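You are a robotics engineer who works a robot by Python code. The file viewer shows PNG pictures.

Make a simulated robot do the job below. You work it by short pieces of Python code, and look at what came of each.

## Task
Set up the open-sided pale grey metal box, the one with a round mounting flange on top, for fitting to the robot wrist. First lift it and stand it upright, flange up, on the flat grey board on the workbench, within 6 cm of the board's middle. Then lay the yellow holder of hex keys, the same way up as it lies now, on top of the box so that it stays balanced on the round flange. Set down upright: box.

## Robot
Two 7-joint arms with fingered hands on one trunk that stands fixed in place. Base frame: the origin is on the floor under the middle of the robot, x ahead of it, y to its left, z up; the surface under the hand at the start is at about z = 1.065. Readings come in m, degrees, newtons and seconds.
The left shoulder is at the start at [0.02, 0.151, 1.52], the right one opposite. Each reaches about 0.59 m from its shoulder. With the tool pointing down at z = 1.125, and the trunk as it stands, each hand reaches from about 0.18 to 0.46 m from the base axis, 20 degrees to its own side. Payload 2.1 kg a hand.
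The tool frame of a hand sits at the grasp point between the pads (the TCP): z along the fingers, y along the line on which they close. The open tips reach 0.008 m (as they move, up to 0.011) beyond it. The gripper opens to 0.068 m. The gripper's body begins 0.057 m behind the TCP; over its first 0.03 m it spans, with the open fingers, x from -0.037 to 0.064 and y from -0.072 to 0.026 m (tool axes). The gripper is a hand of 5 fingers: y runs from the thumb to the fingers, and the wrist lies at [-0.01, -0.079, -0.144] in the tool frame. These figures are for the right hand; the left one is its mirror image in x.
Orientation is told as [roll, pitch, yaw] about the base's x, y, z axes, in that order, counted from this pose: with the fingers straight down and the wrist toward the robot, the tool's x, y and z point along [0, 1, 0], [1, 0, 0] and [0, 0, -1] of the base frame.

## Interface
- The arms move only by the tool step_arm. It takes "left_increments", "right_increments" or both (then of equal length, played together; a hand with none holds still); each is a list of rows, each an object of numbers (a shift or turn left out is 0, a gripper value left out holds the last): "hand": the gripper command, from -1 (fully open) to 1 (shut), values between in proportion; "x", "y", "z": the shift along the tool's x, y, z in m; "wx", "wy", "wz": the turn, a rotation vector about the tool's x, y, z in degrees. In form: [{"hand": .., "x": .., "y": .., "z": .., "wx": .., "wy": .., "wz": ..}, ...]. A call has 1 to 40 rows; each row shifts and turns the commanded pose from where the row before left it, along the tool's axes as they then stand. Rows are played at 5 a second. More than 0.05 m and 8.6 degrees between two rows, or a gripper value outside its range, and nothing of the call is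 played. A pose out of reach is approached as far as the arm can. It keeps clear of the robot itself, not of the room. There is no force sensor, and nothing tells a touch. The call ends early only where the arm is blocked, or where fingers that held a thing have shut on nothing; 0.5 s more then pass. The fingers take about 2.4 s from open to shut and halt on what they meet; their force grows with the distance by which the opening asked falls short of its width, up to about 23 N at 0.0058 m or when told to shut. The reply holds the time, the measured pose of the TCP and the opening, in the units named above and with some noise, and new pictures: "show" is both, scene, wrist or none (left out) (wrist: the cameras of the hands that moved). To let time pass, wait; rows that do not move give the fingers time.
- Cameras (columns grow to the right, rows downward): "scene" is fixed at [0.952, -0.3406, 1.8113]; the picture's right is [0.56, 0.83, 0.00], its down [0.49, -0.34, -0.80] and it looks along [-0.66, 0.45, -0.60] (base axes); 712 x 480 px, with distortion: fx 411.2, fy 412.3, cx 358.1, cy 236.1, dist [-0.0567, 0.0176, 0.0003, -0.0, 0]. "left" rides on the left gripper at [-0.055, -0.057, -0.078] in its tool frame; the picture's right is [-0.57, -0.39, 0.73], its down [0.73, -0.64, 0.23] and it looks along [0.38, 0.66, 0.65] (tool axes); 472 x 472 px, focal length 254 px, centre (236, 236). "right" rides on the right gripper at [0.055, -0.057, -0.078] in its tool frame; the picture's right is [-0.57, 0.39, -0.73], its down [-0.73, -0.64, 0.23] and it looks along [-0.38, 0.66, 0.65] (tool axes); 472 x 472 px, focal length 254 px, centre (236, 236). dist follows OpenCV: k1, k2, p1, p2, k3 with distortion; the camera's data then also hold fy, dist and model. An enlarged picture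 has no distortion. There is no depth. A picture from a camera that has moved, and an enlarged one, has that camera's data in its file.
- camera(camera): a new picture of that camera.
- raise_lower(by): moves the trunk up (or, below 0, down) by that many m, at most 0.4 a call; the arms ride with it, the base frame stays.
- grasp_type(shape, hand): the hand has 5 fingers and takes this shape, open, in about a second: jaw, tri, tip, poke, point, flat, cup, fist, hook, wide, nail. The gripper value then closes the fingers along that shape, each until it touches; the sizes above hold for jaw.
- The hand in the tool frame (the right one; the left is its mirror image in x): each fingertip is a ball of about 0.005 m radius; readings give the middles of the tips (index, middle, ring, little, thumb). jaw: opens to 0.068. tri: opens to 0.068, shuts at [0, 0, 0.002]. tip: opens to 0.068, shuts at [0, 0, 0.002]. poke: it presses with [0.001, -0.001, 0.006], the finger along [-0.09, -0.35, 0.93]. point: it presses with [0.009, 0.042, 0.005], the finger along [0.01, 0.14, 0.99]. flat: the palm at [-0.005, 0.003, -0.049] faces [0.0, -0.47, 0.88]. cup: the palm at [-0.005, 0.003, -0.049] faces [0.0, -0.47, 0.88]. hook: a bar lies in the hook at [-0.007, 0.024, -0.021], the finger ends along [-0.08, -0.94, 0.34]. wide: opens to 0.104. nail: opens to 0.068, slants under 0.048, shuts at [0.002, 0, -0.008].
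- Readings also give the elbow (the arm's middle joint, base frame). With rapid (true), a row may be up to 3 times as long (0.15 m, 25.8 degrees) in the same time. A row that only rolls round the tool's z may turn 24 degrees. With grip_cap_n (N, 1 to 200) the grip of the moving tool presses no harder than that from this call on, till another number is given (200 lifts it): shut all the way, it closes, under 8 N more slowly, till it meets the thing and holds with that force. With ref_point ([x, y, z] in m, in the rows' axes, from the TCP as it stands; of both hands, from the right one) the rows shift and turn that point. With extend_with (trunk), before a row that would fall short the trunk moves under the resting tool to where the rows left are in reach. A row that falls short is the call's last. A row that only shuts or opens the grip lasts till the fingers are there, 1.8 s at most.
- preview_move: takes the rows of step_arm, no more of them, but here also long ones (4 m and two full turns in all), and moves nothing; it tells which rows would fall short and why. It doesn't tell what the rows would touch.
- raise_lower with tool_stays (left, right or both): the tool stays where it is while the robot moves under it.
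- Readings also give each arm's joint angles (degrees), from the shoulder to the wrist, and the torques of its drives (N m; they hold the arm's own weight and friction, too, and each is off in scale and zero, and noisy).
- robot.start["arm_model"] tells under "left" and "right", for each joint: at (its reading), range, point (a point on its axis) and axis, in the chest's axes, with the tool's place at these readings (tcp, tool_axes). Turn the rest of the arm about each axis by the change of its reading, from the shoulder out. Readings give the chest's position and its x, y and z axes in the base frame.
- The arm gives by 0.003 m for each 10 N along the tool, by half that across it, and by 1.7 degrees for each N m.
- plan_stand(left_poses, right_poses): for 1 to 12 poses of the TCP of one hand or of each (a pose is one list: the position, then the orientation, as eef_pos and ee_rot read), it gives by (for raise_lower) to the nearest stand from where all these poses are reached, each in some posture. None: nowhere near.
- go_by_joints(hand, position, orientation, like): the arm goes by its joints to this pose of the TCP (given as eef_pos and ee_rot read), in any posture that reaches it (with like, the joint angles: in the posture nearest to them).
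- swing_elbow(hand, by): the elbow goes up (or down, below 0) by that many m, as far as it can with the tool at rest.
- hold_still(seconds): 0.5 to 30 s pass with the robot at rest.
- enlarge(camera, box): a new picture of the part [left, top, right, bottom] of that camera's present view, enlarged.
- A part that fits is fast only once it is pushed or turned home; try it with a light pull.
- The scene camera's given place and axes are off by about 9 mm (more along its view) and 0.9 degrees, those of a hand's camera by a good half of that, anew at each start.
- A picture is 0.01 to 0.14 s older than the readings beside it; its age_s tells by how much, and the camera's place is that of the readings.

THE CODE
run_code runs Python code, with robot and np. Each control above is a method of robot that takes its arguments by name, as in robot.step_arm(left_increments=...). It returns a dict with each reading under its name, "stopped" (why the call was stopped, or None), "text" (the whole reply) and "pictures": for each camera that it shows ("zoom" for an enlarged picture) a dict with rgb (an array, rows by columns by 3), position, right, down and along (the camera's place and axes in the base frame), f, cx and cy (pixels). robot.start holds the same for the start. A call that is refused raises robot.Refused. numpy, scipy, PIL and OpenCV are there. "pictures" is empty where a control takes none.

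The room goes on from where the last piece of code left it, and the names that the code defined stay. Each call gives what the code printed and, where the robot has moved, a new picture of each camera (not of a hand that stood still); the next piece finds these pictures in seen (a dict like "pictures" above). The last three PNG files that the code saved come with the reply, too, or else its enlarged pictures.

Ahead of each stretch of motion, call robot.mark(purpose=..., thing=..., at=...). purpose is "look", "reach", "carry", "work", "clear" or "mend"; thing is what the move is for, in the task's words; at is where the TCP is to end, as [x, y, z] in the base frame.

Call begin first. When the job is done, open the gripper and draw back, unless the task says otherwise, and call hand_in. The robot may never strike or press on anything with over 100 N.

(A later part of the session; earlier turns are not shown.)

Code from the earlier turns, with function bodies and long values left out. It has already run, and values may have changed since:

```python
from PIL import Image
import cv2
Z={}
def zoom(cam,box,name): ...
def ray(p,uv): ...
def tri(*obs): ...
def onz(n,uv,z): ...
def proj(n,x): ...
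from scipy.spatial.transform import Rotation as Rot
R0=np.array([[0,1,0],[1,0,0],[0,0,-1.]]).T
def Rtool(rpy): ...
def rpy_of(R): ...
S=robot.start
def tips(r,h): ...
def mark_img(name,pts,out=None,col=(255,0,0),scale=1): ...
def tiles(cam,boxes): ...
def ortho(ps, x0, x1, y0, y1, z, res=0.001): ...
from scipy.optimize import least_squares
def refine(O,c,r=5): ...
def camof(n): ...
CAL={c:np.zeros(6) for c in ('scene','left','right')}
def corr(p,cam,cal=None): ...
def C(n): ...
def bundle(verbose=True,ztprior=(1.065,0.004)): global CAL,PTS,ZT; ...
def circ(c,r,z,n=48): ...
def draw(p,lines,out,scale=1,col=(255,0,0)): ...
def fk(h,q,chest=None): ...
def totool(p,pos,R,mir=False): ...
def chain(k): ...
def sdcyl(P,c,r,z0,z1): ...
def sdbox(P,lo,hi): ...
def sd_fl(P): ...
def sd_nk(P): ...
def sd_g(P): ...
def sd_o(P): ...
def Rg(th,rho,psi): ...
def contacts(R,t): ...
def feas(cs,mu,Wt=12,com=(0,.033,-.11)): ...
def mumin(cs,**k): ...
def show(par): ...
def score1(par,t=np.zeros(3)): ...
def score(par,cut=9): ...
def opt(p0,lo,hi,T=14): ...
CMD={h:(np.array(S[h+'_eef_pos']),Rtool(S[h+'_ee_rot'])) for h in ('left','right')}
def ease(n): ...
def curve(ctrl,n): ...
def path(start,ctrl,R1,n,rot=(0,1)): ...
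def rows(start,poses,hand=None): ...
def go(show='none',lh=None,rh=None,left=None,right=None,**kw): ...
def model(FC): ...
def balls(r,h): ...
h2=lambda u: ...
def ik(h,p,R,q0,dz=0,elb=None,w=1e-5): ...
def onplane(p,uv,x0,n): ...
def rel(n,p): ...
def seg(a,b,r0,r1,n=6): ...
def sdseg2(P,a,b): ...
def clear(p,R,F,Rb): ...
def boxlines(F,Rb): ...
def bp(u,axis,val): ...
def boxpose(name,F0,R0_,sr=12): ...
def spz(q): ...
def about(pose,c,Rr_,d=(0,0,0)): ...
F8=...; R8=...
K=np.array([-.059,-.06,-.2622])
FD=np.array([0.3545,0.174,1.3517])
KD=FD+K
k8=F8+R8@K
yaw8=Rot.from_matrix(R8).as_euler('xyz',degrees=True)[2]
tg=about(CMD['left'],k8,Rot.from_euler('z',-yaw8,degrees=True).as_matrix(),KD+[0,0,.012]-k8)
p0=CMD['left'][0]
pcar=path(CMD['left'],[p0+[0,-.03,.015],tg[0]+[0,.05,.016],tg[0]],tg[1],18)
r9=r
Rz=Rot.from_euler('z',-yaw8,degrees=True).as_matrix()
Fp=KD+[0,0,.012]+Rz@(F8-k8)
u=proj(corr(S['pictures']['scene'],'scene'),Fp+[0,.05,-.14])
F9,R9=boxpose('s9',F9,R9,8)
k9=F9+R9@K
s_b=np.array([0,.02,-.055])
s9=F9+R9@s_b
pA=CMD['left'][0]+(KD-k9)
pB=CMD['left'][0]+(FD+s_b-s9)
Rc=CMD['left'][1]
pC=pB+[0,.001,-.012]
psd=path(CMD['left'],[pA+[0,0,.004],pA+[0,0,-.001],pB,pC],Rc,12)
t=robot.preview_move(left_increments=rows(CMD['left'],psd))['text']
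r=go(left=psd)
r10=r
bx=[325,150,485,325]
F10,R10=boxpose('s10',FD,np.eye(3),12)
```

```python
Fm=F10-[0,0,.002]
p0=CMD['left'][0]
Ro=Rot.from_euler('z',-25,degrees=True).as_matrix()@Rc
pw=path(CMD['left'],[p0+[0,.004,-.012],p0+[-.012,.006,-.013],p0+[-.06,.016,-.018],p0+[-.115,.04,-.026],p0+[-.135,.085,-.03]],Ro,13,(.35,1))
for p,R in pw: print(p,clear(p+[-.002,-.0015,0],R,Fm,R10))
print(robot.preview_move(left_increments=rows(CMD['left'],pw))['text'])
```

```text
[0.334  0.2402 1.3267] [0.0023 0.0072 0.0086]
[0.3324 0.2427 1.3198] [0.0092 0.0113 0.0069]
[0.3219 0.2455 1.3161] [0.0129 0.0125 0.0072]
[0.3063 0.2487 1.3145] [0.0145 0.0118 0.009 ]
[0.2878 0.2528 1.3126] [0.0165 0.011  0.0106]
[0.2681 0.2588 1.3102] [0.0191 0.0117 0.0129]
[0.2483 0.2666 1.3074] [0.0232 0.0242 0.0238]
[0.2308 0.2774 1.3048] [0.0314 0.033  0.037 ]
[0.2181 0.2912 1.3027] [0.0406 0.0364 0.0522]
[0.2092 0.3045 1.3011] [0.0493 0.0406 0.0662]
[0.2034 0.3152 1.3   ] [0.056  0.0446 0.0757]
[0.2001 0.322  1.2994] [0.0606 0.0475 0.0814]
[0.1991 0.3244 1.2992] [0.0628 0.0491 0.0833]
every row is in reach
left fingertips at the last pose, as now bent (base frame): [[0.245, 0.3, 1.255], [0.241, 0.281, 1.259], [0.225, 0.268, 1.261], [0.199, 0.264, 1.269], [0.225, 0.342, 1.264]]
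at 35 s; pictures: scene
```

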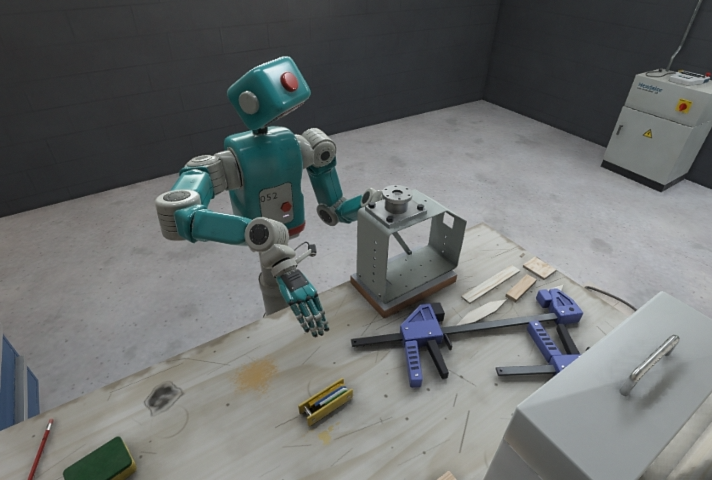

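```python
pw2=path(CMD['left'],[p0+[0,.004,-.012],p0+[-.012,.006,-.013],p0+[-.06,.016,-.018],p0+[-.12,.04,-.026],p0+[-.15,.12,-.03]],Ro,15,(.35,1))
t=robot.preview_move(left_increments=rows(CMD['left'],pw2))['text'];print(t)
if 'every row' in t and min(clear(p+[-.002,-.0015,0],R,Fm,R10).min() for p,R in pw2[1:])>.006: pw=pw2
robot.mark(purpose='clear',thing='pale grey metal box',at=[float(v) for v in pw[-1][0]])
r=go(left=pw);r11=r
zoom('scene',bx,'s11');F11,R11=boxpose('s11',F10,R10,12)
zoom('right',[0,270,140,410],'r_hold2')
zoom('scene',[290,372,362,436],'s_hold2')
```

```text
every row is in reach
left fingertips at the last pose, as now bent (base frame): [[0.23, 0.336, 1.255], [0.226, 0.316, 1.259], [0.211, 0.303, 1.261], [0.185, 0.299, 1.269], [0.211, 0.377, 1.264]]
time: 39.1
left_eef_pos: [0.183, 0.3589, 1.2997]
left_ee_rot: [168.5, 22.3, -37.8]
left_finger_gap: 0.0562
left_shape: cup
left_fingertips: [[-0.0131, 0.0658, -0.019], [0.0065, 0.0728, -0.0165], [0.0253, 0.0675, -0.0189], [0.0429, 0.0493, -0.0266], [-0.0353, 0.026, -0.0231]]
left_joint angles: [-23.7, 17.7, 67.4, 106.7, 147.6, -72.4, 115.3]
left_joint torques: [-0.92, 3.48, 1.59, 1.52, 0.29, 0.03, 0.05]
left_elbow: [-0.0537, 0.238, 1.1526]
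right_eef_pos: [0.5175, -0.128, 1.2791]
right_ee_rot: [0.2, -19.8, 2.8]
right_finger_gap: 0.0676
right_shape: jaw
right_fingertips: [[0.0043, 0.0383, 0.0017], [-0.0073, 0.0394, 0.0031], [-0.018, 0.0388, 0.0005], [-0.0285, 0.0372, -0.0127], [-0.0007, -0.0389, 0.0004]]
right_joint angles: [101.7, 33.3, -95.2, 71.6, -121.2, 49.4, -130.5]
right_joint torques: [6.73, -0.22, 2.56, 0.01, -0.22, -0.09, 0.09]
right_elbow: [0.2167, -0.2499, 1.3732]
left joints allow a turn about the tool's z of: [70.0, -70.0]
trunk travel left (down, up): [-0.579, 0.324]
chest position: [0.0069, 0.0003, 1.3402]
chest axes: [[0.9998, 0.0, -0.0199], [0.0, 1.0, -0.0007], [0.0199, 0.0007, 0.9998]]
s11 (481, 712, 3) {'position': array([ 0.952 , -0.3406,  1.8113]), 'right': array([0.561 , 0.8278, 0.    ]), 'down': array([ 0.4946, -0.3352, -0.8018]), 'along': array([-0.6638,  0.4499, -0.5975]), 'f': 1125.0, 'cx': 226.3, 'cy': 236.6, 'age_s': 0.041}
20 pts, med res 0.12 flange [0.3552 0.1726 1.3549] rpy [0.1 0.  0.5]
bottom corners [[0.2966 0.1127 1.0926]
 [0.2946 0.3477 1.0931]
 [0.4146 0.1137 1.0926]
 [0.4126 0.3487 1.0931]]
r_hold2 (472, 472, 3) {'position': array([ 0.4349, -0.0767,  1.3357]), 'right': array([ 0.1466, -0.5619,  0.8141]), 'down': array([-0.4891, -0.7566, -0.4341]), 'along': array([ 0.8597, -0.3345, -0.3859]), 'f': 856.9, 'cx': 795.7, 'cy': -114.6, 'age_s': 0.022}
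s_hold2 (481, 712, 3) {'position': array([ 0.952 , -0.3406,  1.8113]), 'right': array([0.561 , 0.8278, 0.    ]), 'down': array([ 0.4946, -0.3352, -0.8018]), 'along': array([-0.6638,  0.4499, -0.5975]), 'f': 3006.4, 'cx': 594.0, 'cy': -996.5, 'age_s': 0.041}
at 39 s; pictures: scene, left, s11.png, r_hold2.png, s_hold2.png
```

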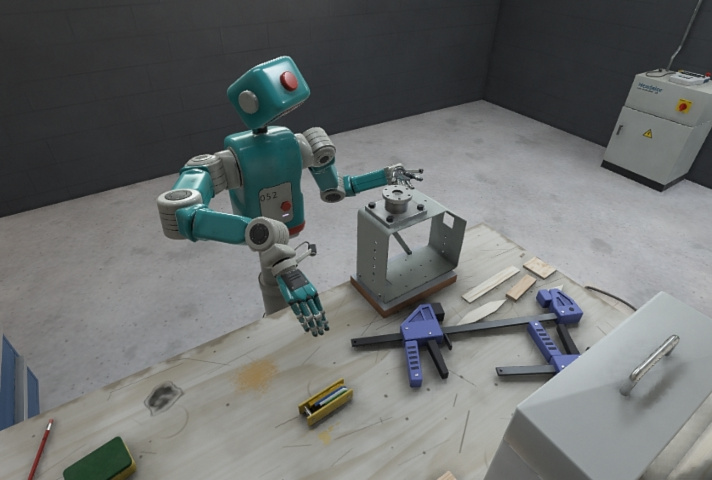

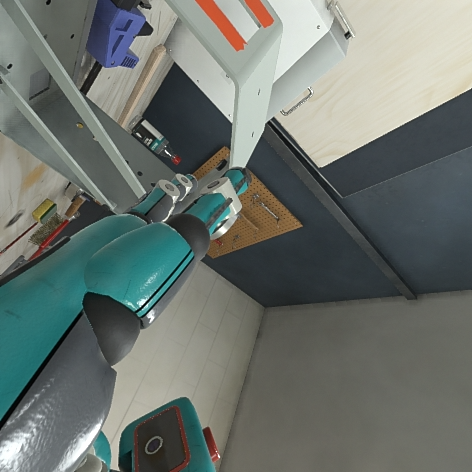

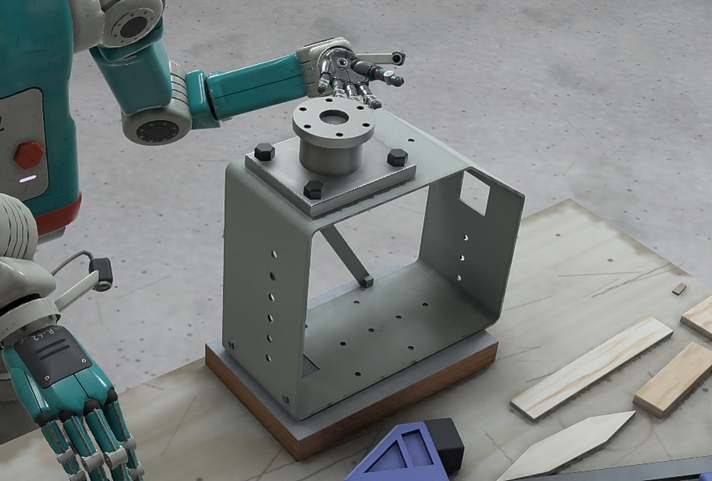

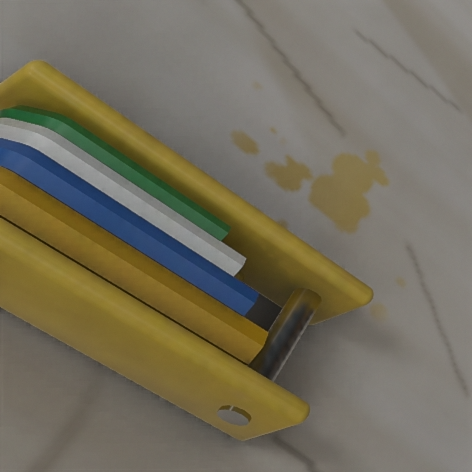

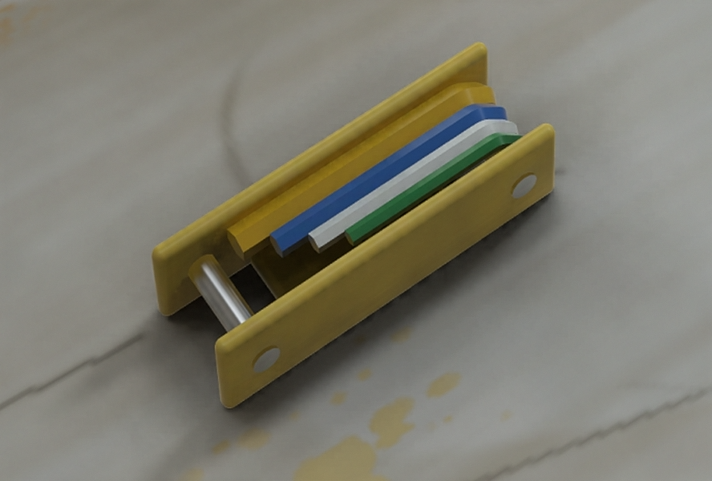

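```python
print([onz(C('r_hold2'),u,1.0915) for u in [(37,63),(369,293),(303,405)]])
hc=[onz(C('s_hold2'),u,1.0915) for u in [(482,45),(549,127),(220,341),(157,249)]];print(hc,np.mean(hc,0))
for a,b in (((37,63),(549,127)),((369,293),(220,341)),((303,405),(157,249))): print(tri((C('r_hold2'),a),(C('s_hold2'),b)))
for pitch in (-13,-15,-16,-17,-18):
    print(pitch,robot.plan_stand(right_poses=[[0.550,-0.122,1.081,0,pitch,3]])['text'])
robot.mark(purpose='reach',thing='yellow holder of hex keys',at=[0.550,-0.122,1.081])
r=robot.raise_lower(by=-0.145);r12=r;print(r['text'])
for h in ('left','right'): CMD[h]=(np.array(r[h+'_eef_pos']),Rtool(r[h+'_ee_rot']))
zoom('right',[100,150,340,390],'r_hold3')
zoom('scene',[270,340,370,440],'s_hold3');mark_img(C('s_hold3'),tips(r,'right'),'s_hold3',scale=2)
```

```text
[array([ 0.5628, -0.0792,  1.0915]), array([ 0.5693, -0.1811,  1.0915]), array([ 0.5387, -0.1822,  1.0915])]
[array([ 0.5325, -0.0805,  1.0915]), array([ 0.5636, -0.0787,  1.0915]), array([ 0.569 , -0.1805,  1.0915]), array([ 0.5381, -0.1825,  1.0915])] [ 0.5508 -0.1305  1.0915]
(array([ 0.5632, -0.0789,  1.0909]), [0.0004, 0.0004])
(array([ 0.5692, -0.1807,  1.0919]), [0.0002, 0.0002])
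(array([ 0.5385, -0.1823,  1.0918]), [0.0003, 0.0003])
-13 by: None
-15 by: None
-16 by: -0.2
-17 by: -0.2
-18 by: -0.2
time: 41.3
left_eef_pos: [0.1835, 0.3604, 1.1554]
left_ee_rot: [168.5, 22.2, -37.5]
left_finger_gap: 0.0562
left_shape: cup
left_fingertips: [[-0.0131, 0.0658, -0.019], [0.0065, 0.0728, -0.0165], [0.0253, 0.0675, -0.0189], [0.0429, 0.0493, -0.0266], [-0.0353, 0.026, -0.0231]]
left_joint angles: [-22.6, 17.0, 68.6, 107.2, 148.3, -73.1, 115.8]
left_joint torques: [-0.1, 2.65, 1.1, 1.41, 0.16, 0.0, -0.01]
left_elbow: [-0.0476, 0.2362, 1.0099]
right_eef_pos: [0.5162, -0.128, 1.1375]
right_ee_rot: [0.2, -19.8, 2.7]
right_finger_gap: 0.0676
right_shape: jaw
right_fingertips: [[0.0043, 0.0383, 0.0017], [-0.0073, 0.0394, 0.0031], [-0.018, 0.0388, 0.0005], [-0.0285, 0.0372, -0.0127], [-0.0007, -0.0389, 0.0004]]
right_joint angles: [99.5, 35.4, -87.3, 75.7, -125.6, 54.2, -131.3]
right_joint torques: [5.89, 0.2, 2.46, -0.24, -0.28, -0.24, 0.09]
right_elbow: [0.2254, -0.2553, 1.22]
trunk travel left (down, up): [-0.434, 0.469]
chest position: [0.0157, 0.0007, 1.1963]
chest axes: [[0.9985, 0.0, -0.0539], [0.0, 1.0, -0.0007], [0.0539, 0.0007, 0.9985]]
r_hold3 (472, 472, 3) {'position': array([ 0.4348, -0.0766,  1.1913]), 'right': array([ 0.1438, -0.5621,  0.8145]), 'down': array([-0.4888, -0.7559, -0.4355]), 'along': array([ 0.8604, -0.3355, -0.3835]), 'f': 499.8, 'cx': 267.5, 'cy': 169.1, 'age_s': 0.045}
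s_hold3 (481, 712, 3) {'position': array([ 0.952 , -0.3406,  1.8113]), 'right': array([0.561 , 0.8278, 0.    ]), 'down': array([ 0.4946, -0.3352, -0.8018]), 'along': array([-0.6638,  0.4499, -0.5975]), 'f': 1930.9, 'cx': 537.6, 'cy': -488.4, 'age_s': 0.03}
at 41 s; pictures: scene, right, left, r_hold3.png, s_hold3.png
```

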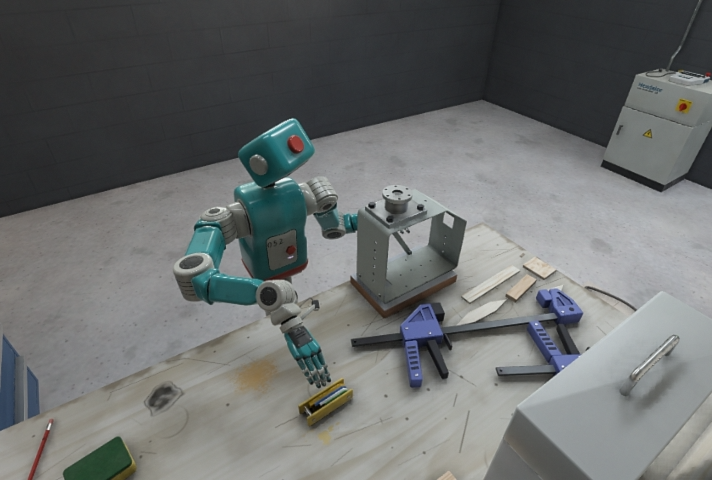

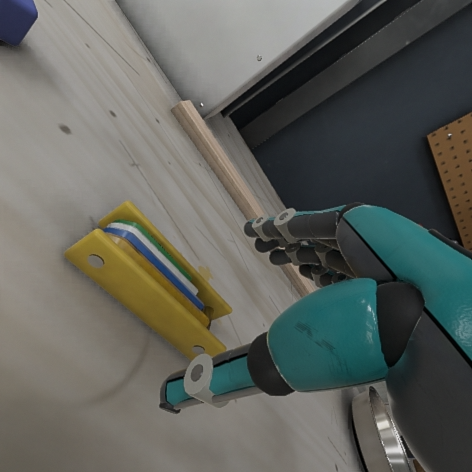

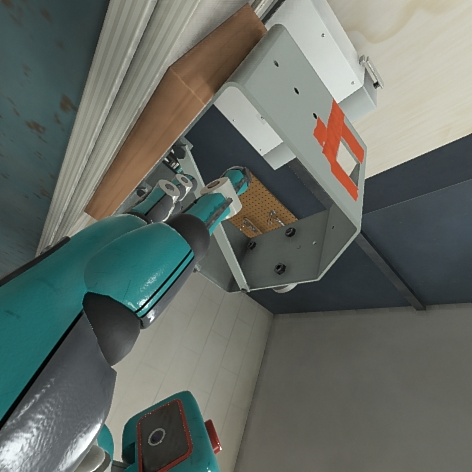

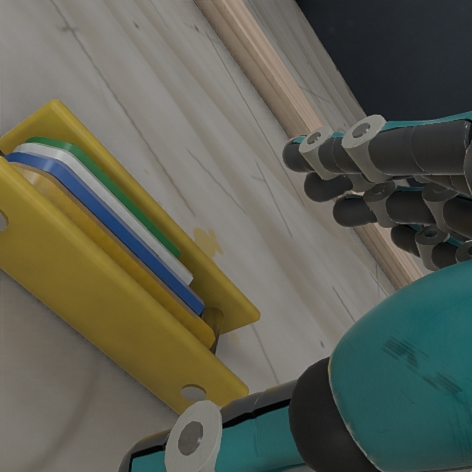

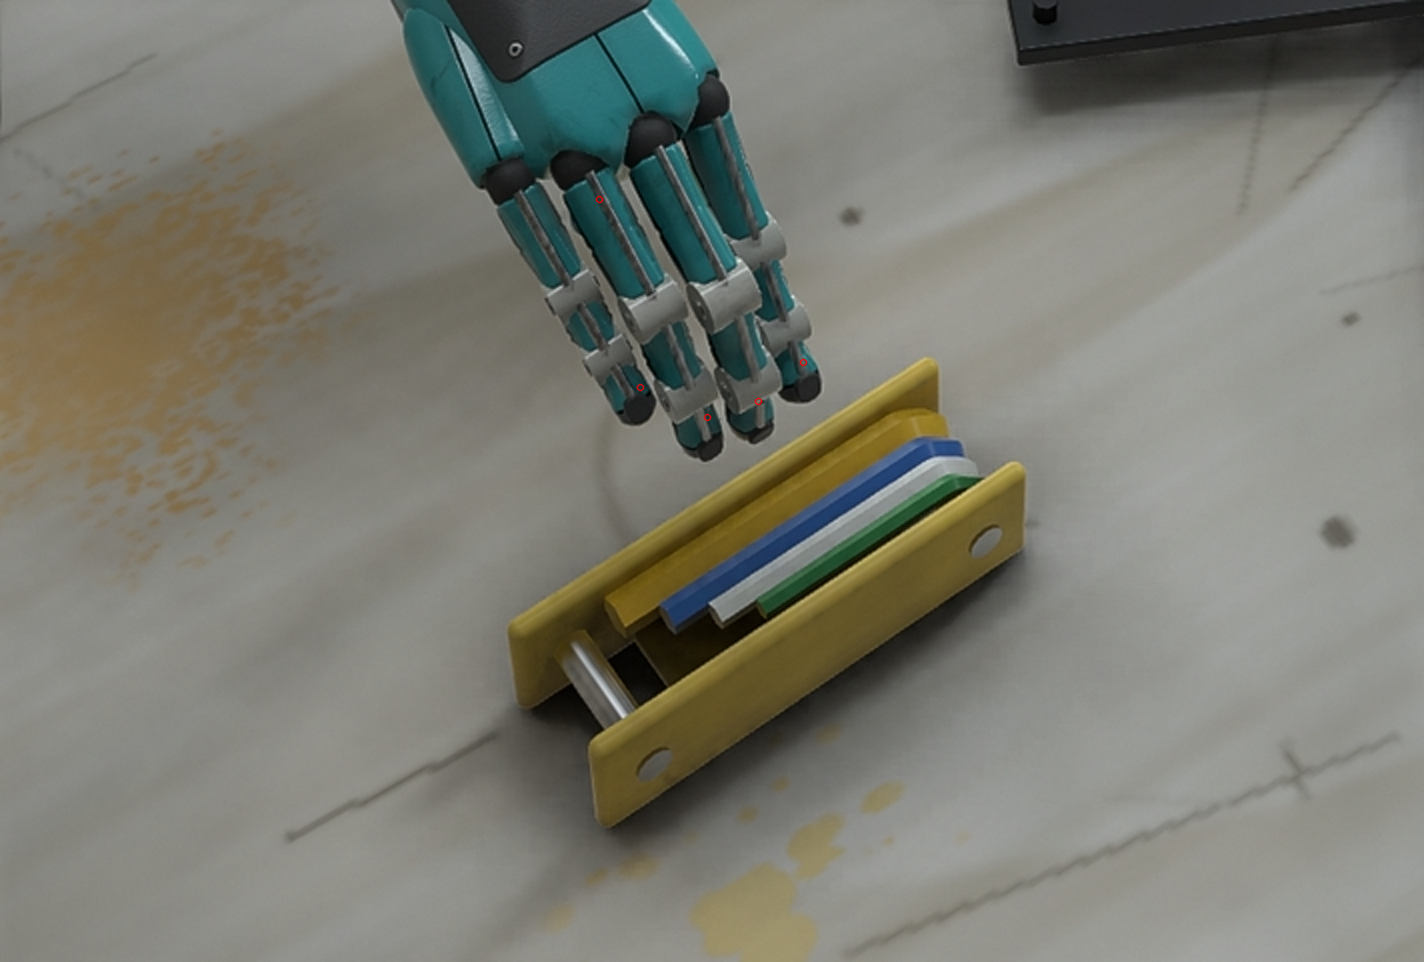

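```python
t12=tips(r12,'right')
hh=[np.array([0.5634,-0.0788,1.0915]),np.array([0.5691,-0.1806,1.0917]),np.array([0.5383,-0.1824,1.0917])]
def f(x):
    cal=dict(CAL);cal['right']=CAL['right']+np.r_[x[3:6],0,0,0];p=corr(Z['r_hold3'],'right',cal);p['position']=p['position']+x[:3];s=C('s_hold3')
    e=[x[:3]/.004,x[3:6]/.003]
    for i,u in enumerate([(303,155),(325,185),(350,211),(407,238)]): e.append((proj(p,t12[i]+x[:3])-u)/5)
    for X,u in zip(hh,[(54,101),(258,315),(246,392)]): e.append((proj(p,X)-u)/3)
    for i,u in enumerate([(797,378),(750,418),(698,434),(631,400)]): e.append((proj(s,t12[i]+x[:3])-h2(u))/3)
    return np.concatenate(e)
s=least_squares(f,np.zeros(6),x_scale=.01);print(s.x,s.fun.round(1));dh=s.x[:3];dcam=s.x[3:]
HC=np.array([0.5508,-0.1305,1.0775])
for pitch in (-12,-14,-15,-16,-17,-18):
    R=Rtool([0,pitch,3.1]);pg=HC+[-.0005,.009,.0008]-R@[0,0,.003]-dh
    pp=path(CMD['right'],[pg+[-.002,0,.04],pg],R,8,(0,.7))
    print(pitch,pg,robot.preview_move(right_increments=rows(CMD['right'],pp))['text'].split('\n')[0])
```

```text
[ 0.0012 -0.0028 -0.0012 -0.0009 -0.0028 -0.0005] [ 0.3 -0.7 -0.3 -0.3 -0.9 -0.2 -0.3 -0.4 -0.6 -0.3 -0.2 -0.1  0.3 -0.7  0.3  0.1  0.1  0.5  0.   0.3 -0.5 -0.1 -0.3 -0.3 -0.2 -0.2 -0.1  0.4]
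-12 [ 0.5485 -0.1187  1.0825] every row is in reach
-14 [ 0.5484 -0.1187  1.0824] every row is in reach
-15 [ 0.5484 -0.1187  1.0824] every row is in reach
-16 [ 0.5483 -0.1187  1.0824] every row is in reach
-17 [ 0.5482 -0.1187  1.0824] every row is in reach
-18 [ 0.5482 -0.1187  1.0824] every row is in reach
at 41 s; pictures: scene
```

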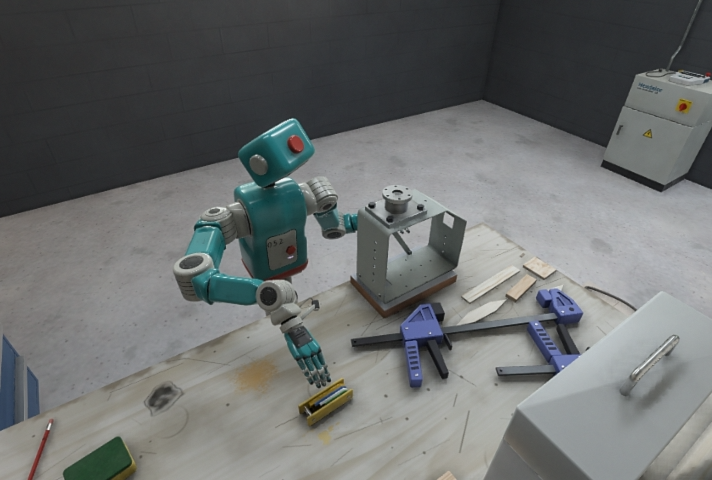

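```python
RHg=Rtool([0,-12,3.1]);pg=HC+[-.0005,.009,-.0003]-RHg@[0,0,.003]-dh
pp=path(CMD['right'],[pg+[-.002,0,.04],pg],RHg,8,(0,.7))
robot.mark(purpose='reach',thing='yellow holder of hex keys',at=[float(v) for v in pg])
r=go(right=pp,rh=-0.5)
err=np.array(r['right_eef_pos'])-pg;print('err',err)
if np.abs(err).max()<.0035 and not r['stopped']:
    r=go(right=[pp[-1]]*2,rh=1,grip_cap_n=16)
r13=r
zoom('right',[110,170,350,410],'r_hold4');zoom('scene',[280,350,370,440],'s_hold4')
```

```text
time: 43.3
left_eef_pos: [0.1833, 0.3596, 1.1548]
left_ee_rot: [168.5, 22.2, -37.5]
left_finger_gap: 0.0562
left_shape: cup
left_fingertips: [[-0.0131, 0.0658, -0.019], [0.0065, 0.0728, -0.0165], [0.0253, 0.0675, -0.0189], [0.0429, 0.0493, -0.0266], [-0.0353, 0.026, -0.0231]]
left_joint angles: [-22.6, 17.0, 68.6, 107.1, 148.3, -73.2, 115.7]
left_joint torques: [-0.48, 3.18, 1.2, 1.69, 0.2, 0.09, 0.01]
left_elbow: [-0.0476, 0.2362, 1.0099]
right_eef_pos: [0.5506, -0.1179, 1.0786]
right_ee_rot: [0.2, -11.9, 3.1]
right_finger_gap: 0.0512
right_shape: jaw
right_fingertips: [[0.0039, 0.0302, 0.0034], [-0.007, 0.0296, 0.0035], [-0.0179, 0.0297, 0.0003], [-0.0291, 0.0311, -0.0095], [0.0002, -0.0309, 0.0019]]
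right_joint angles: [93.2, 18.7, -87.0, 43.4, -114.0, 47.4, -150.0]
right_joint torques: [6.97, -0.3, 2.3, -0.25, -0.08, -0.27, 0.03]
right_elbow: [0.245, -0.1969, 1.1983]
right joints allow a turn about the tool's z of: [30.0, -10.0]
trunk travel left (down, up): [-0.434, 0.469]
chest position: [0.0158, 0.001, 1.1963]
chest axes: [[0.9985, 0.0, -0.054], [0.0, 1.0, -0.001], [0.054, 0.001, 0.9985]]
err [ 0.0021  0.0008 -0.0028]
time: 45.2
left_eef_pos: [0.1835, 0.3598, 1.1547]
left_ee_rot: [168.5, 22.2, -37.6]
left_finger_gap: 0.0562
left_shape: cup
left_fingertips: [[-0.0131, 0.0658, -0.019], [0.0065, 0.0728, -0.0165], [0.0253, 0.0675, -0.0189], [0.0429, 0.0493, -0.0266], [-0.0353, 0.026, -0.0231]]
left_joint angles: [-22.5, 17.0, 68.5, 107.1, 148.2, -73.2, 115.7]
left_joint torques: [-0.55, 2.89, 1.36, 1.86, 0.22, 0.09, 0.02]
left_elbow: [-0.0476, 0.2362, 1.0099]
right_eef_pos: [0.5508, -0.1177, 1.0787]
right_ee_rot: [0.2, -11.9, 3.2]
right_finger_gap: 0.0266
right_shape: jaw
right_fingertips: [[0.0028, 0.0182, 0.0032], [-0.0079, 0.0182, 0.0031], [-0.0192, 0.0184, -0.0001], [-0.0273, 0.0202, -0.0079], [-0.0002, -0.0233, 0.0022]]
right_joint angles: [93.2, 18.4, -86.8, 42.9, -113.8, 47.3, -150.5]
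right_joint torques: [6.18, 0.15, 1.63, -0.23, -0.02, -0.07, 0.04]
right_elbow: [0.2463, -0.1934, 1.1981]
right joints allow a turn about the tool's z of: [30.0, -10.0]
trunk travel left (down, up): [-0.434, 0.469]
chest position: [0.0156, 0.0012, 1.1963]
chest axes: [[0.9985, -0.0001, -0.0539], [0.0, 1.0, -0.0011], [0.0539, 0.0011, 0.9985]]
r_hold4 (472, 472, 3) {'position': array([ 0.4747, -0.0664,  1.1444]), 'right': array([ 0.2612, -0.5555,  0.7895]), 'down': array([-0.5369, -0.7633, -0.3594]), 'along': array([ 0.8022, -0.33  , -0.4975]), 'f': 499.8, 'cx': 247.8, 'cy': 129.8, 'age_s': 0.041}
s_hold4 (481, 712, 3) {'position': array([ 0.952 , -0.3406,  1.8113]), 'right': array([0.561 , 0.8278, 0.    ]), 'down': array([ 0.4946, -0.3352, -0.8018]), 'along': array([-0.6638,  0.4499, -0.5975]), 'f': 2143.1, 'cx': 531.2, 'cy': -594.5, 'age_s': 0.026}
at 45 s; pictures: scene, right, r_hold4.png, s_hold4.png
```

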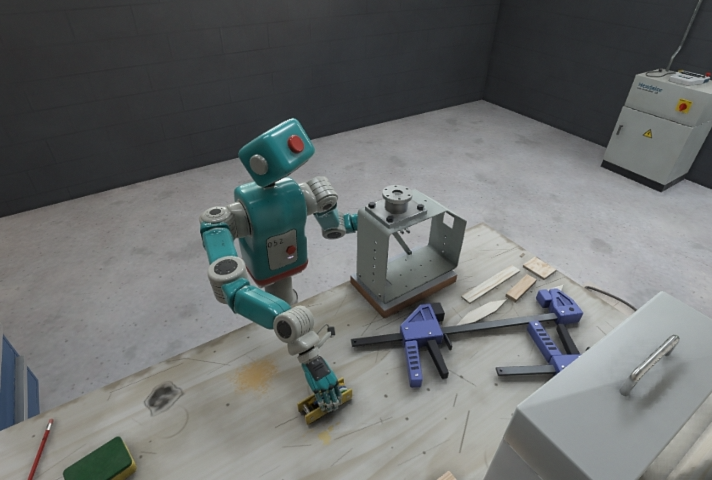

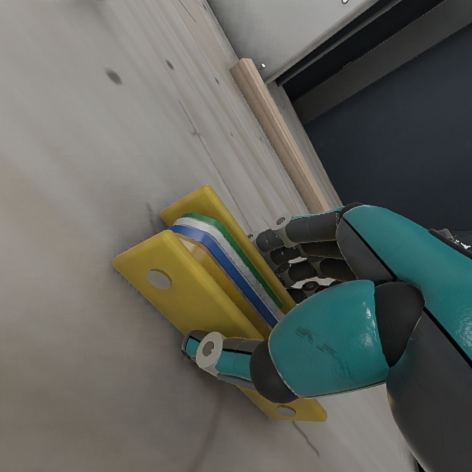

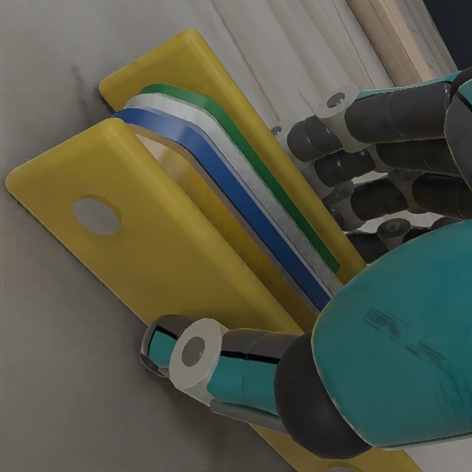

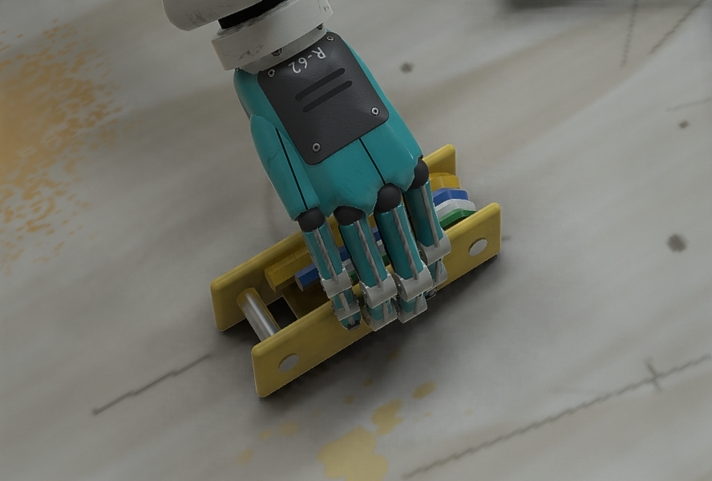

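```python
UP=0.27
pl1=path(CMD['right'],[pg+[-.003,0,.04],pg+[-.04,.01,.075]],RHg,7)
RP=Rtool([0,-12,45])
t=robot.preview_move(right_increments=rows(CMD['right'],pl1+path(pl1[-1],[[.47,.06,1.425-UP],[.352,.176,1.41-UP],[.352,.176,1.367-UP]],RP,14)))['text'];print(t)
robot.mark(purpose='carry',thing='yellow holder of hex keys',at=[0.353,0.176,1.368])
r=go(right=pl1);r14=r
zoom('right',[110,170,350,410],'r_hold5')
```

```text
every row is in reach
right fingertips at the last pose, as now bent (base frame): [[0.365, 0.191, 1.096], [0.373, 0.183, 1.096], [0.38, 0.175, 1.099], [0.387, 0.169, 1.107], [0.339, 0.161, 1.088]]
time: 47.7
left_eef_pos: [0.1836, 0.3594, 1.1547]
left_ee_rot: [168.5, 22.2, -37.6]
left_finger_gap: 0.0562
left_shape: cup
left_fingertips: [[-0.0131, 0.0658, -0.019], [0.0065, 0.0728, -0.0165], [0.0253, 0.0675, -0.0189], [0.0429, 0.0493, -0.0266], [-0.0353, 0.026, -0.0231]]
left_joint angles: [-22.6, 17.0, 68.6, 107.1, 148.3, -73.2, 115.7]
left_joint torques: [-0.64, 3.08, 1.45, 1.63, 0.25, 0.05, 0.03]
left_elbow: [-0.0476, 0.2362, 1.0099]
right_eef_pos: [0.5116, -0.1084, 1.1532]
right_ee_rot: [0.2, -12.0, 3.1]
right_finger_gap: 0.025
right_shape: jaw
right_fingertips: [[0.0028, 0.0168, 0.0016], [-0.0073, 0.0167, 0.0021], [-0.0192, 0.0184, -0.0001], [-0.028, 0.0179, -0.0082], [-0.0007, -0.0235, 0.0027]]
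right_joint angles: [103.9, 28.1, -86.3, 66.4, -114.6, 62.3, -139.3]
right_joint torques: [7.2, 0.12, 2.94, -0.06, -0.35, -0.3, 0.09]
right_elbow: [0.2332, -0.2317, 1.232]
right joints allow a turn about the tool's z of: [60.0, -20.0]
trunk travel left (down, up): [-0.434, 0.469]
chest position: [0.0162, 0.0008, 1.1963]
chest axes: [[0.9985, -0.0001, -0.0544], [0.0, 1.0, -0.0008], [0.0544, 0.0008, 0.9985]]
r_hold5 (472, 472, 3) {'position': array([ 0.4369, -0.0579,  1.2193]), 'right': array([ 0.2589, -0.5567,  0.7893]), 'down': array([-0.5377, -0.762 , -0.361 ]), 'along': array([ 0.8024, -0.3309, -0.4966]), 'f': 499.8, 'cx': 247.8, 'cy': 129.8, 'age_s': 0.036}
at 48 s; pictures: scene, right, r_hold5.png
```

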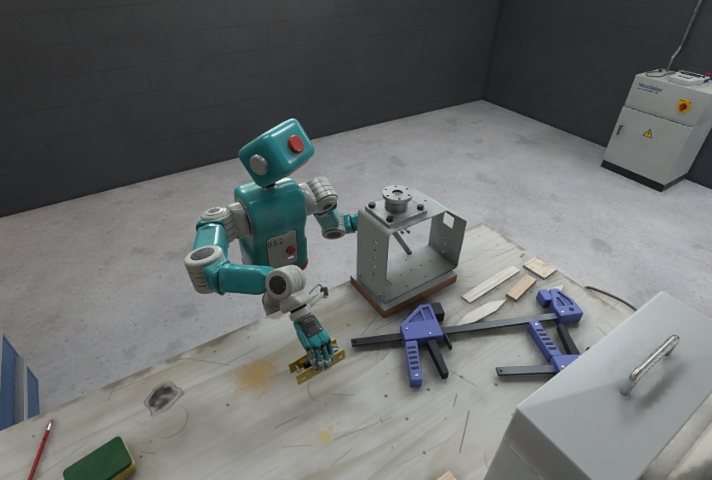

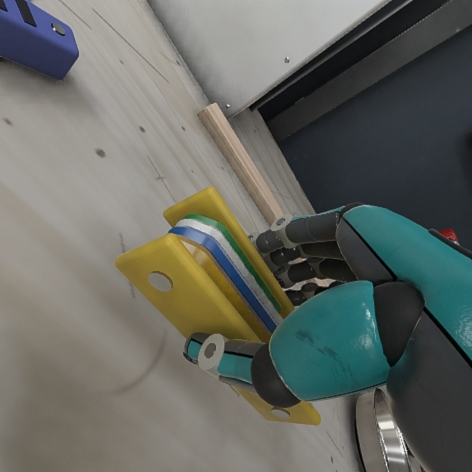

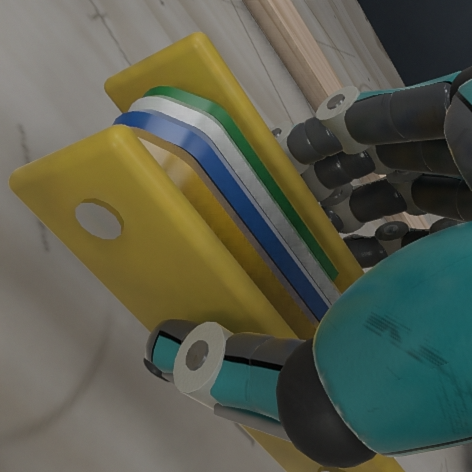

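```python
r=robot.raise_lower(by=UP);r15=r;print(r['text'])
for h in ('left','right'): CMD[h]=(np.array(r[h+'_eef_pos']),Rtool(r[h+'_ee_rot']))
zoom('right',[100,180,350,430],'r_hold6')
Image.fromarray(Z['r_hold6']['rgb']).resize((944,944),Image.BICUBIC).save('r_hold6.png')
u=proj(corr(S['pictures']['scene'],'scene'),r['right_eef_pos']);zoom('scene',[int(u[0]-55),int(u[1]-45),int(u[0]+55),int(u[1]+45)],'s_hold6')
```

```text
time: 49.1
left_eef_pos: [0.1831, 0.3587, 1.1959]
left_ee_rot: [168.5, 22.2, -37.6]
left_finger_gap: 0.0562
left_shape: cup
left_fingertips: [[-0.0131, 0.0658, -0.019], [0.0065, 0.0728, -0.0165], [0.0253, 0.0675, -0.0189], [0.0429, 0.0493, -0.0266], [-0.0353, 0.026, -0.0231]]
left_joint angles: [-23.1, 17.4, 68.7, 108.1, 148.1, -72.0, 116.5]
left_joint torques: [-1.02, 2.7, 1.66, 1.57, 0.3, 0.01, 0.0]
left_elbow: [-0.0483, 0.2393, 1.0454]
right_eef_pos: [0.5105, -0.1073, 1.1969]
right_ee_rot: [0.1, -12.0, 3.1]
right_finger_gap: 0.0069
right_shape: jaw
right_fingertips: [[0.0026, 0.0004, 0.0004], [-0.007, 0.0049, 0.0008], [-0.0184, 0.0108, -0.0014], [-0.0281, 0.0142, -0.0084], [-0.0024, 0.0014, -0.003]]
right_joint angles: [104.0, 27.2, -86.0, 64.7, -113.8, 62.7, -140.6]
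right_joint torques: [6.84, 0.25, 2.4, -0.27, -0.27, -0.08, 0.1]
right_elbow: [0.2279, -0.2271, 1.2768]
trunk travel left (down, up): [-0.473, 0.431]
chest position: [0.0134, 0.001, 1.2333]
chest axes: [[0.9991, 0.0, -0.0433], [0.0, 1.0, -0.0009], [0.0433, 0.0009, 0.9991]]
stopped: the held thing left the tool; the commanded pose is now the measured one
r_hold6 (472, 472, 3) {'position': array([ 0.4347, -0.057 ,  1.2633]), 'right': array([ 0.2566, -0.5564,  0.7903]), 'down': array([-0.5384, -0.7614, -0.3611]), 'along': array([ 0.8026, -0.3328, -0.495 ]), 'f': 479.8, 'cx': 256.8, 'cy': 105.7, 'age_s': 0.03}
s_hold6 (481, 712, 3) {'position': array([ 0.952 , -0.3406,  1.8113]), 'right': array([0.561 , 0.8278, 0.    ]), 'down': array([ 0.4946, -0.3352, -0.8018]), 'along': array([-0.6638,  0.4499, -0.5975]), 'f': 2169.1, 'cx': 543.0, 'cy': -320.7, 'age_s': 0.048}
at 49 s; pictures: scene, right, left, r_hold6.png, s_hold6.png
```

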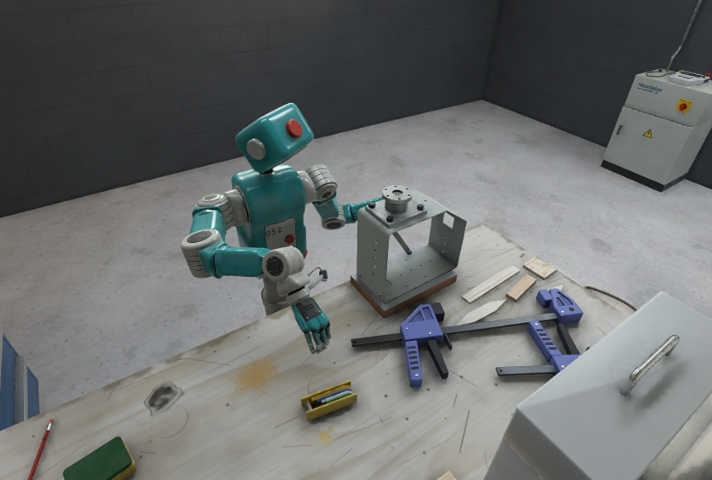

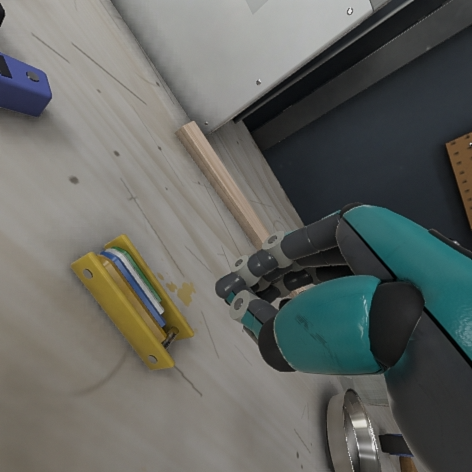

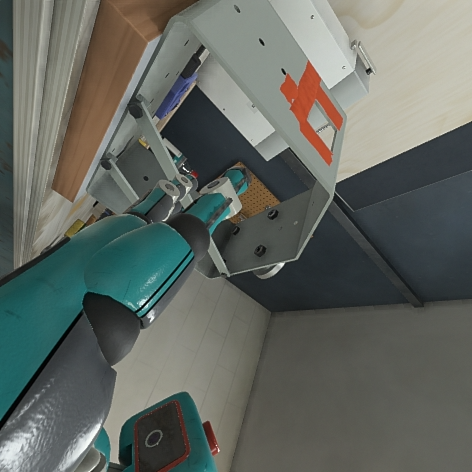

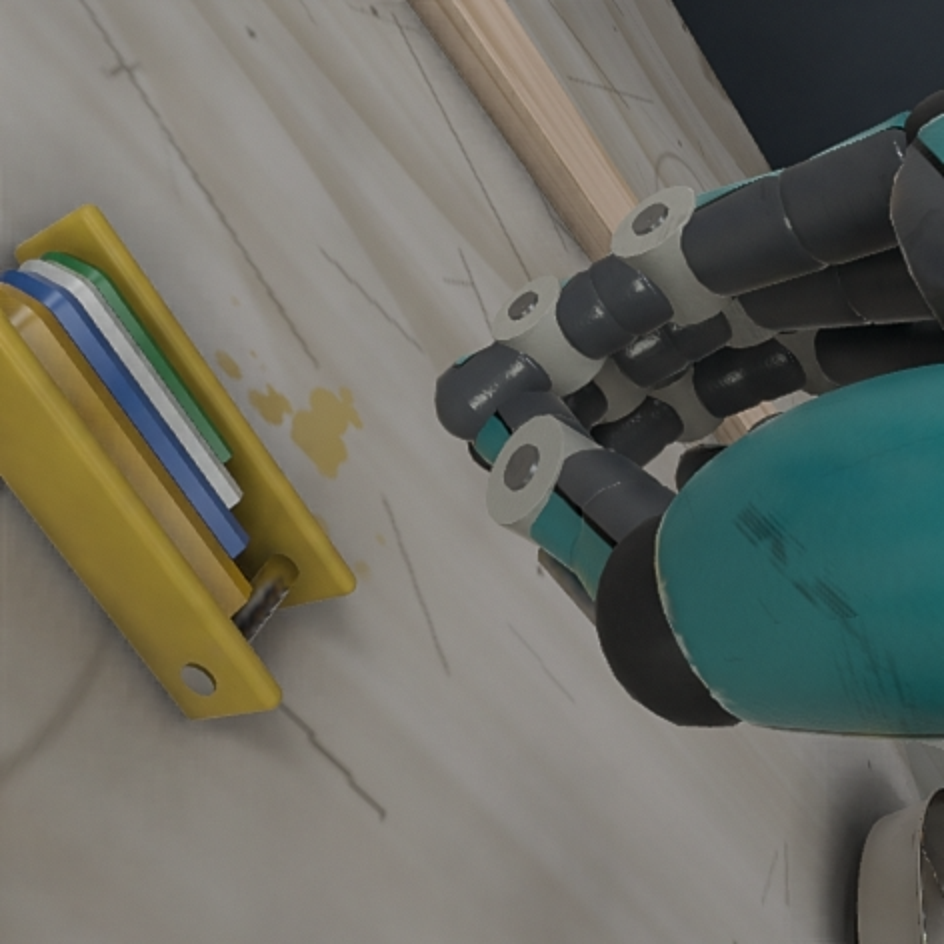

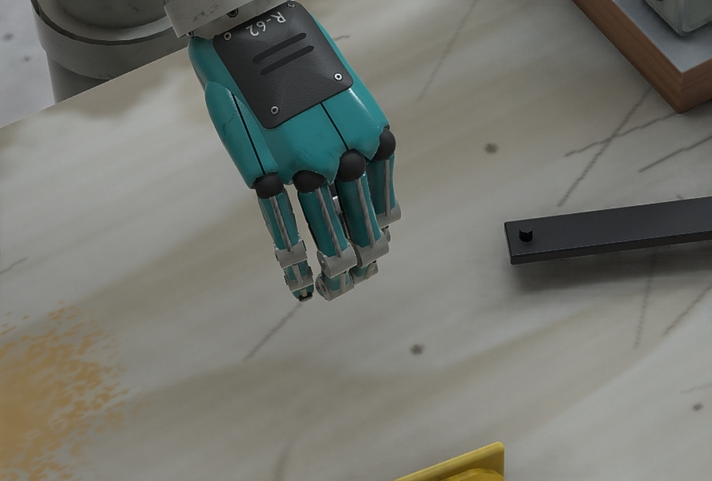

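```python
zoom('scene',[292,372,364,436],'s_hold7')
Image.fromarray(np.hstack([cv2.resize(Z[n]['rgb'],None,fx=2,fy=2,interpolation=cv2.INTER_CUBIC) for n in ('r_hold4','r_hold5')])).save('cmp.png')
print(r15.keys())
```

```text
s_hold7 (481, 712, 3) {'position': array([ 0.952 , -0.3406,  1.8113]), 'right': array([0.561 , 0.8278, 0.    ]), 'down': array([ 0.4946, -0.3352, -0.8018]), 'along': array([-0.6638,  0.4499, -0.5975]), 'f': 3006.4, 'cx': 579.0, 'cy': -996.5, 'age_s': 0.048}
dict_keys(['stopped', 'text', 'time', 'left_eef_pos', 'left_ee_rot', 'left_finger_gap', 'left_shape', 'left_fingertips', 'left_joint angles', 'left_joint torques', 'left_elbow', 'right_eef_pos', 'right_ee_rot', 'right_finger_gap', 'right_shape', 'right_fingertips', 'right_joint angles', 'right_joint torques', 'right_elbow', 'trunk travel left (down, up)', 'chest position', 'chest axes', 'pictures'])
at 49 s; pictures: s_hold7.png, cmp.png
```

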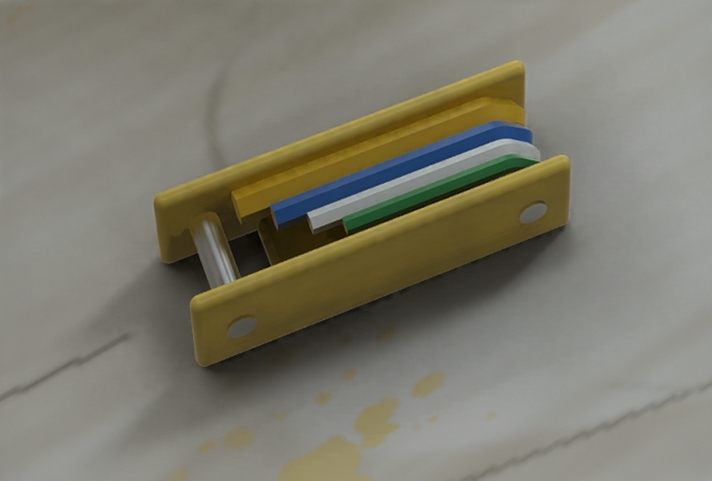

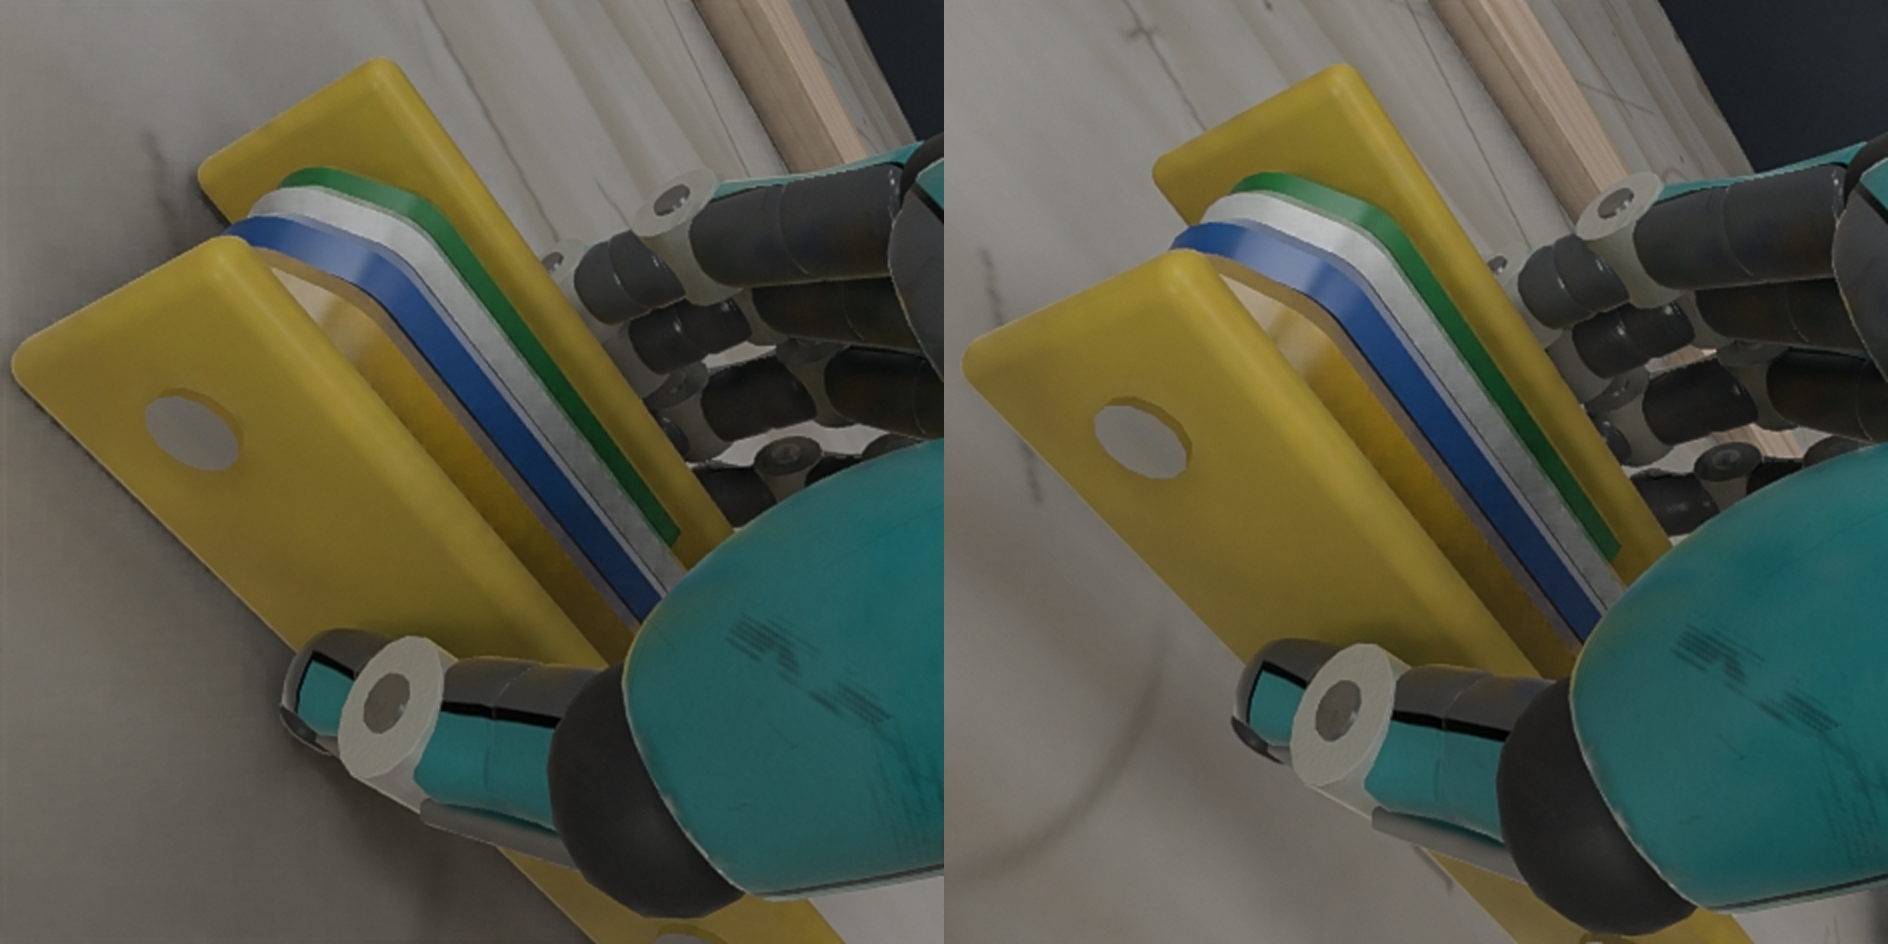

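```python
CAL['right']=CAL['right']+np.r_[dcam,0,0,0]
hc=np.array([onz(C('s_hold7'),u,1.0915) for u in [(520,63),(565,158),(194,300),(158,196)]]);HC2=hc.mean(0);HC2[2]=1.0775
d=(hc[0]+hc[1]-hc[2]-hc[3]);yh=np.degrees(np.arctan2(d[1],d[0]))-90;print(hc,HC2,yh)
print([onz(C('r_hold6'),h2(u),1.0915) for u in [(90,212),(348,584),(272,698)]])
# holder model: corner-ball centres and rivets
HM=np.array([[.0153,.0505,.0125],[.0153,.0505,-.0125],[-.0153,.0505,.0125],[-.0153,.0505,-.0125],[-.0183,.040,0],[-.0153,-.0505,.0125],[-.0153,-.0505,-.0125],[-.0183,-.040,0]])
def full2z(n,u): p=Z[n];return (p['cx']+(u[0]-236)*p['f']/254.2,p['cy']+(u[1]-236)*p['f']/254.2)
def holderpose(n,U,r,idx=None):
    p=totool(C(n),np.array(r['right_eef_pos']),Rtool(r['right_ee_rot']));M=HM if idx is None else HM[idx]
    f=lambda x:np.concatenate([proj(p,x[:3]+R0.T@Rot.from_rotvec(x[3:]).apply(m))-u for m,u in zip(M,U)])
    s=least_squares(f,np.r_[-.01,0,0,0,.2,0],x_scale=.01);Rr_=Rot.from_rotvec(s.x[3:])
    print(n,'centre in tool',s.x[:3],'rpy',Rr_.as_euler('xyz',degrees=True).round(1),'res',np.abs(s.fun).max().round(1))
    R=R0.T@Rr_.as_matrix();print('tips in holder frame\n',(np.array(r['right_fingertips'])-s.x[:3])@R);return s.x[:3],R
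U4=[h2(u) for u in [(380,73),(213,174),(226,257),(30,366),(191,432)]]+[full2z('r_hold4',u) for u in [(323,417),(275,417),(286,412)]]
U5=[h2((u[0]-944,u[1])) for u in [(1339,80),(1167,173),(1176,271),(980,364),(1141,441)]]+[full2z('r_hold5',u) for u in [(317,420),(268,416),(280,414)]]
holderpose('r_hold4',U4,r13);holderpose('r_hold5',U5,r14)
```

```text
[[ 0.5452 -0.0713  1.0915]
 [ 0.5758 -0.0768  1.0915]
 [ 0.5578 -0.1777  1.0915]
 [ 0.527  -0.1722  1.0915]] [ 0.5514 -0.1245  1.0775] -10.176923471624931
[array([ 0.575 , -0.0753,  1.0915]), array([ 0.5569, -0.175 ,  1.0915]), array([ 0.5261, -0.1697,  1.0915])]
r_hold4 centre in tool [-0.0105 -0.0056 -0.0028] rpy [-0.6 11.  -2.3] res 4.2
tips in holder frame
 [[ 0.0239  0.0142 -0.0014]
 [ 0.0243  0.0036 -0.0013]
 [ 0.0244 -0.0078  0.0018]
 [ 0.025  -0.0159  0.0098]
 [-0.0168  0.0097 -0.0083]]
r_hold5 centre in tool [-0.0121 -0.0046 -0.0019] rpy [ 1.4  9.1 -2.5] res 2.7
tips in holder frame
 [[ 0.021   0.0158 -0.0006]
 [ 0.0214  0.0057 -0.0008]
 [ 0.0233 -0.006   0.002 ]
 [ 0.0219 -0.0146  0.0102]
 [-0.0184  0.0104 -0.0079]]
at 49 s; pictures: none, as the robot has not moved
```

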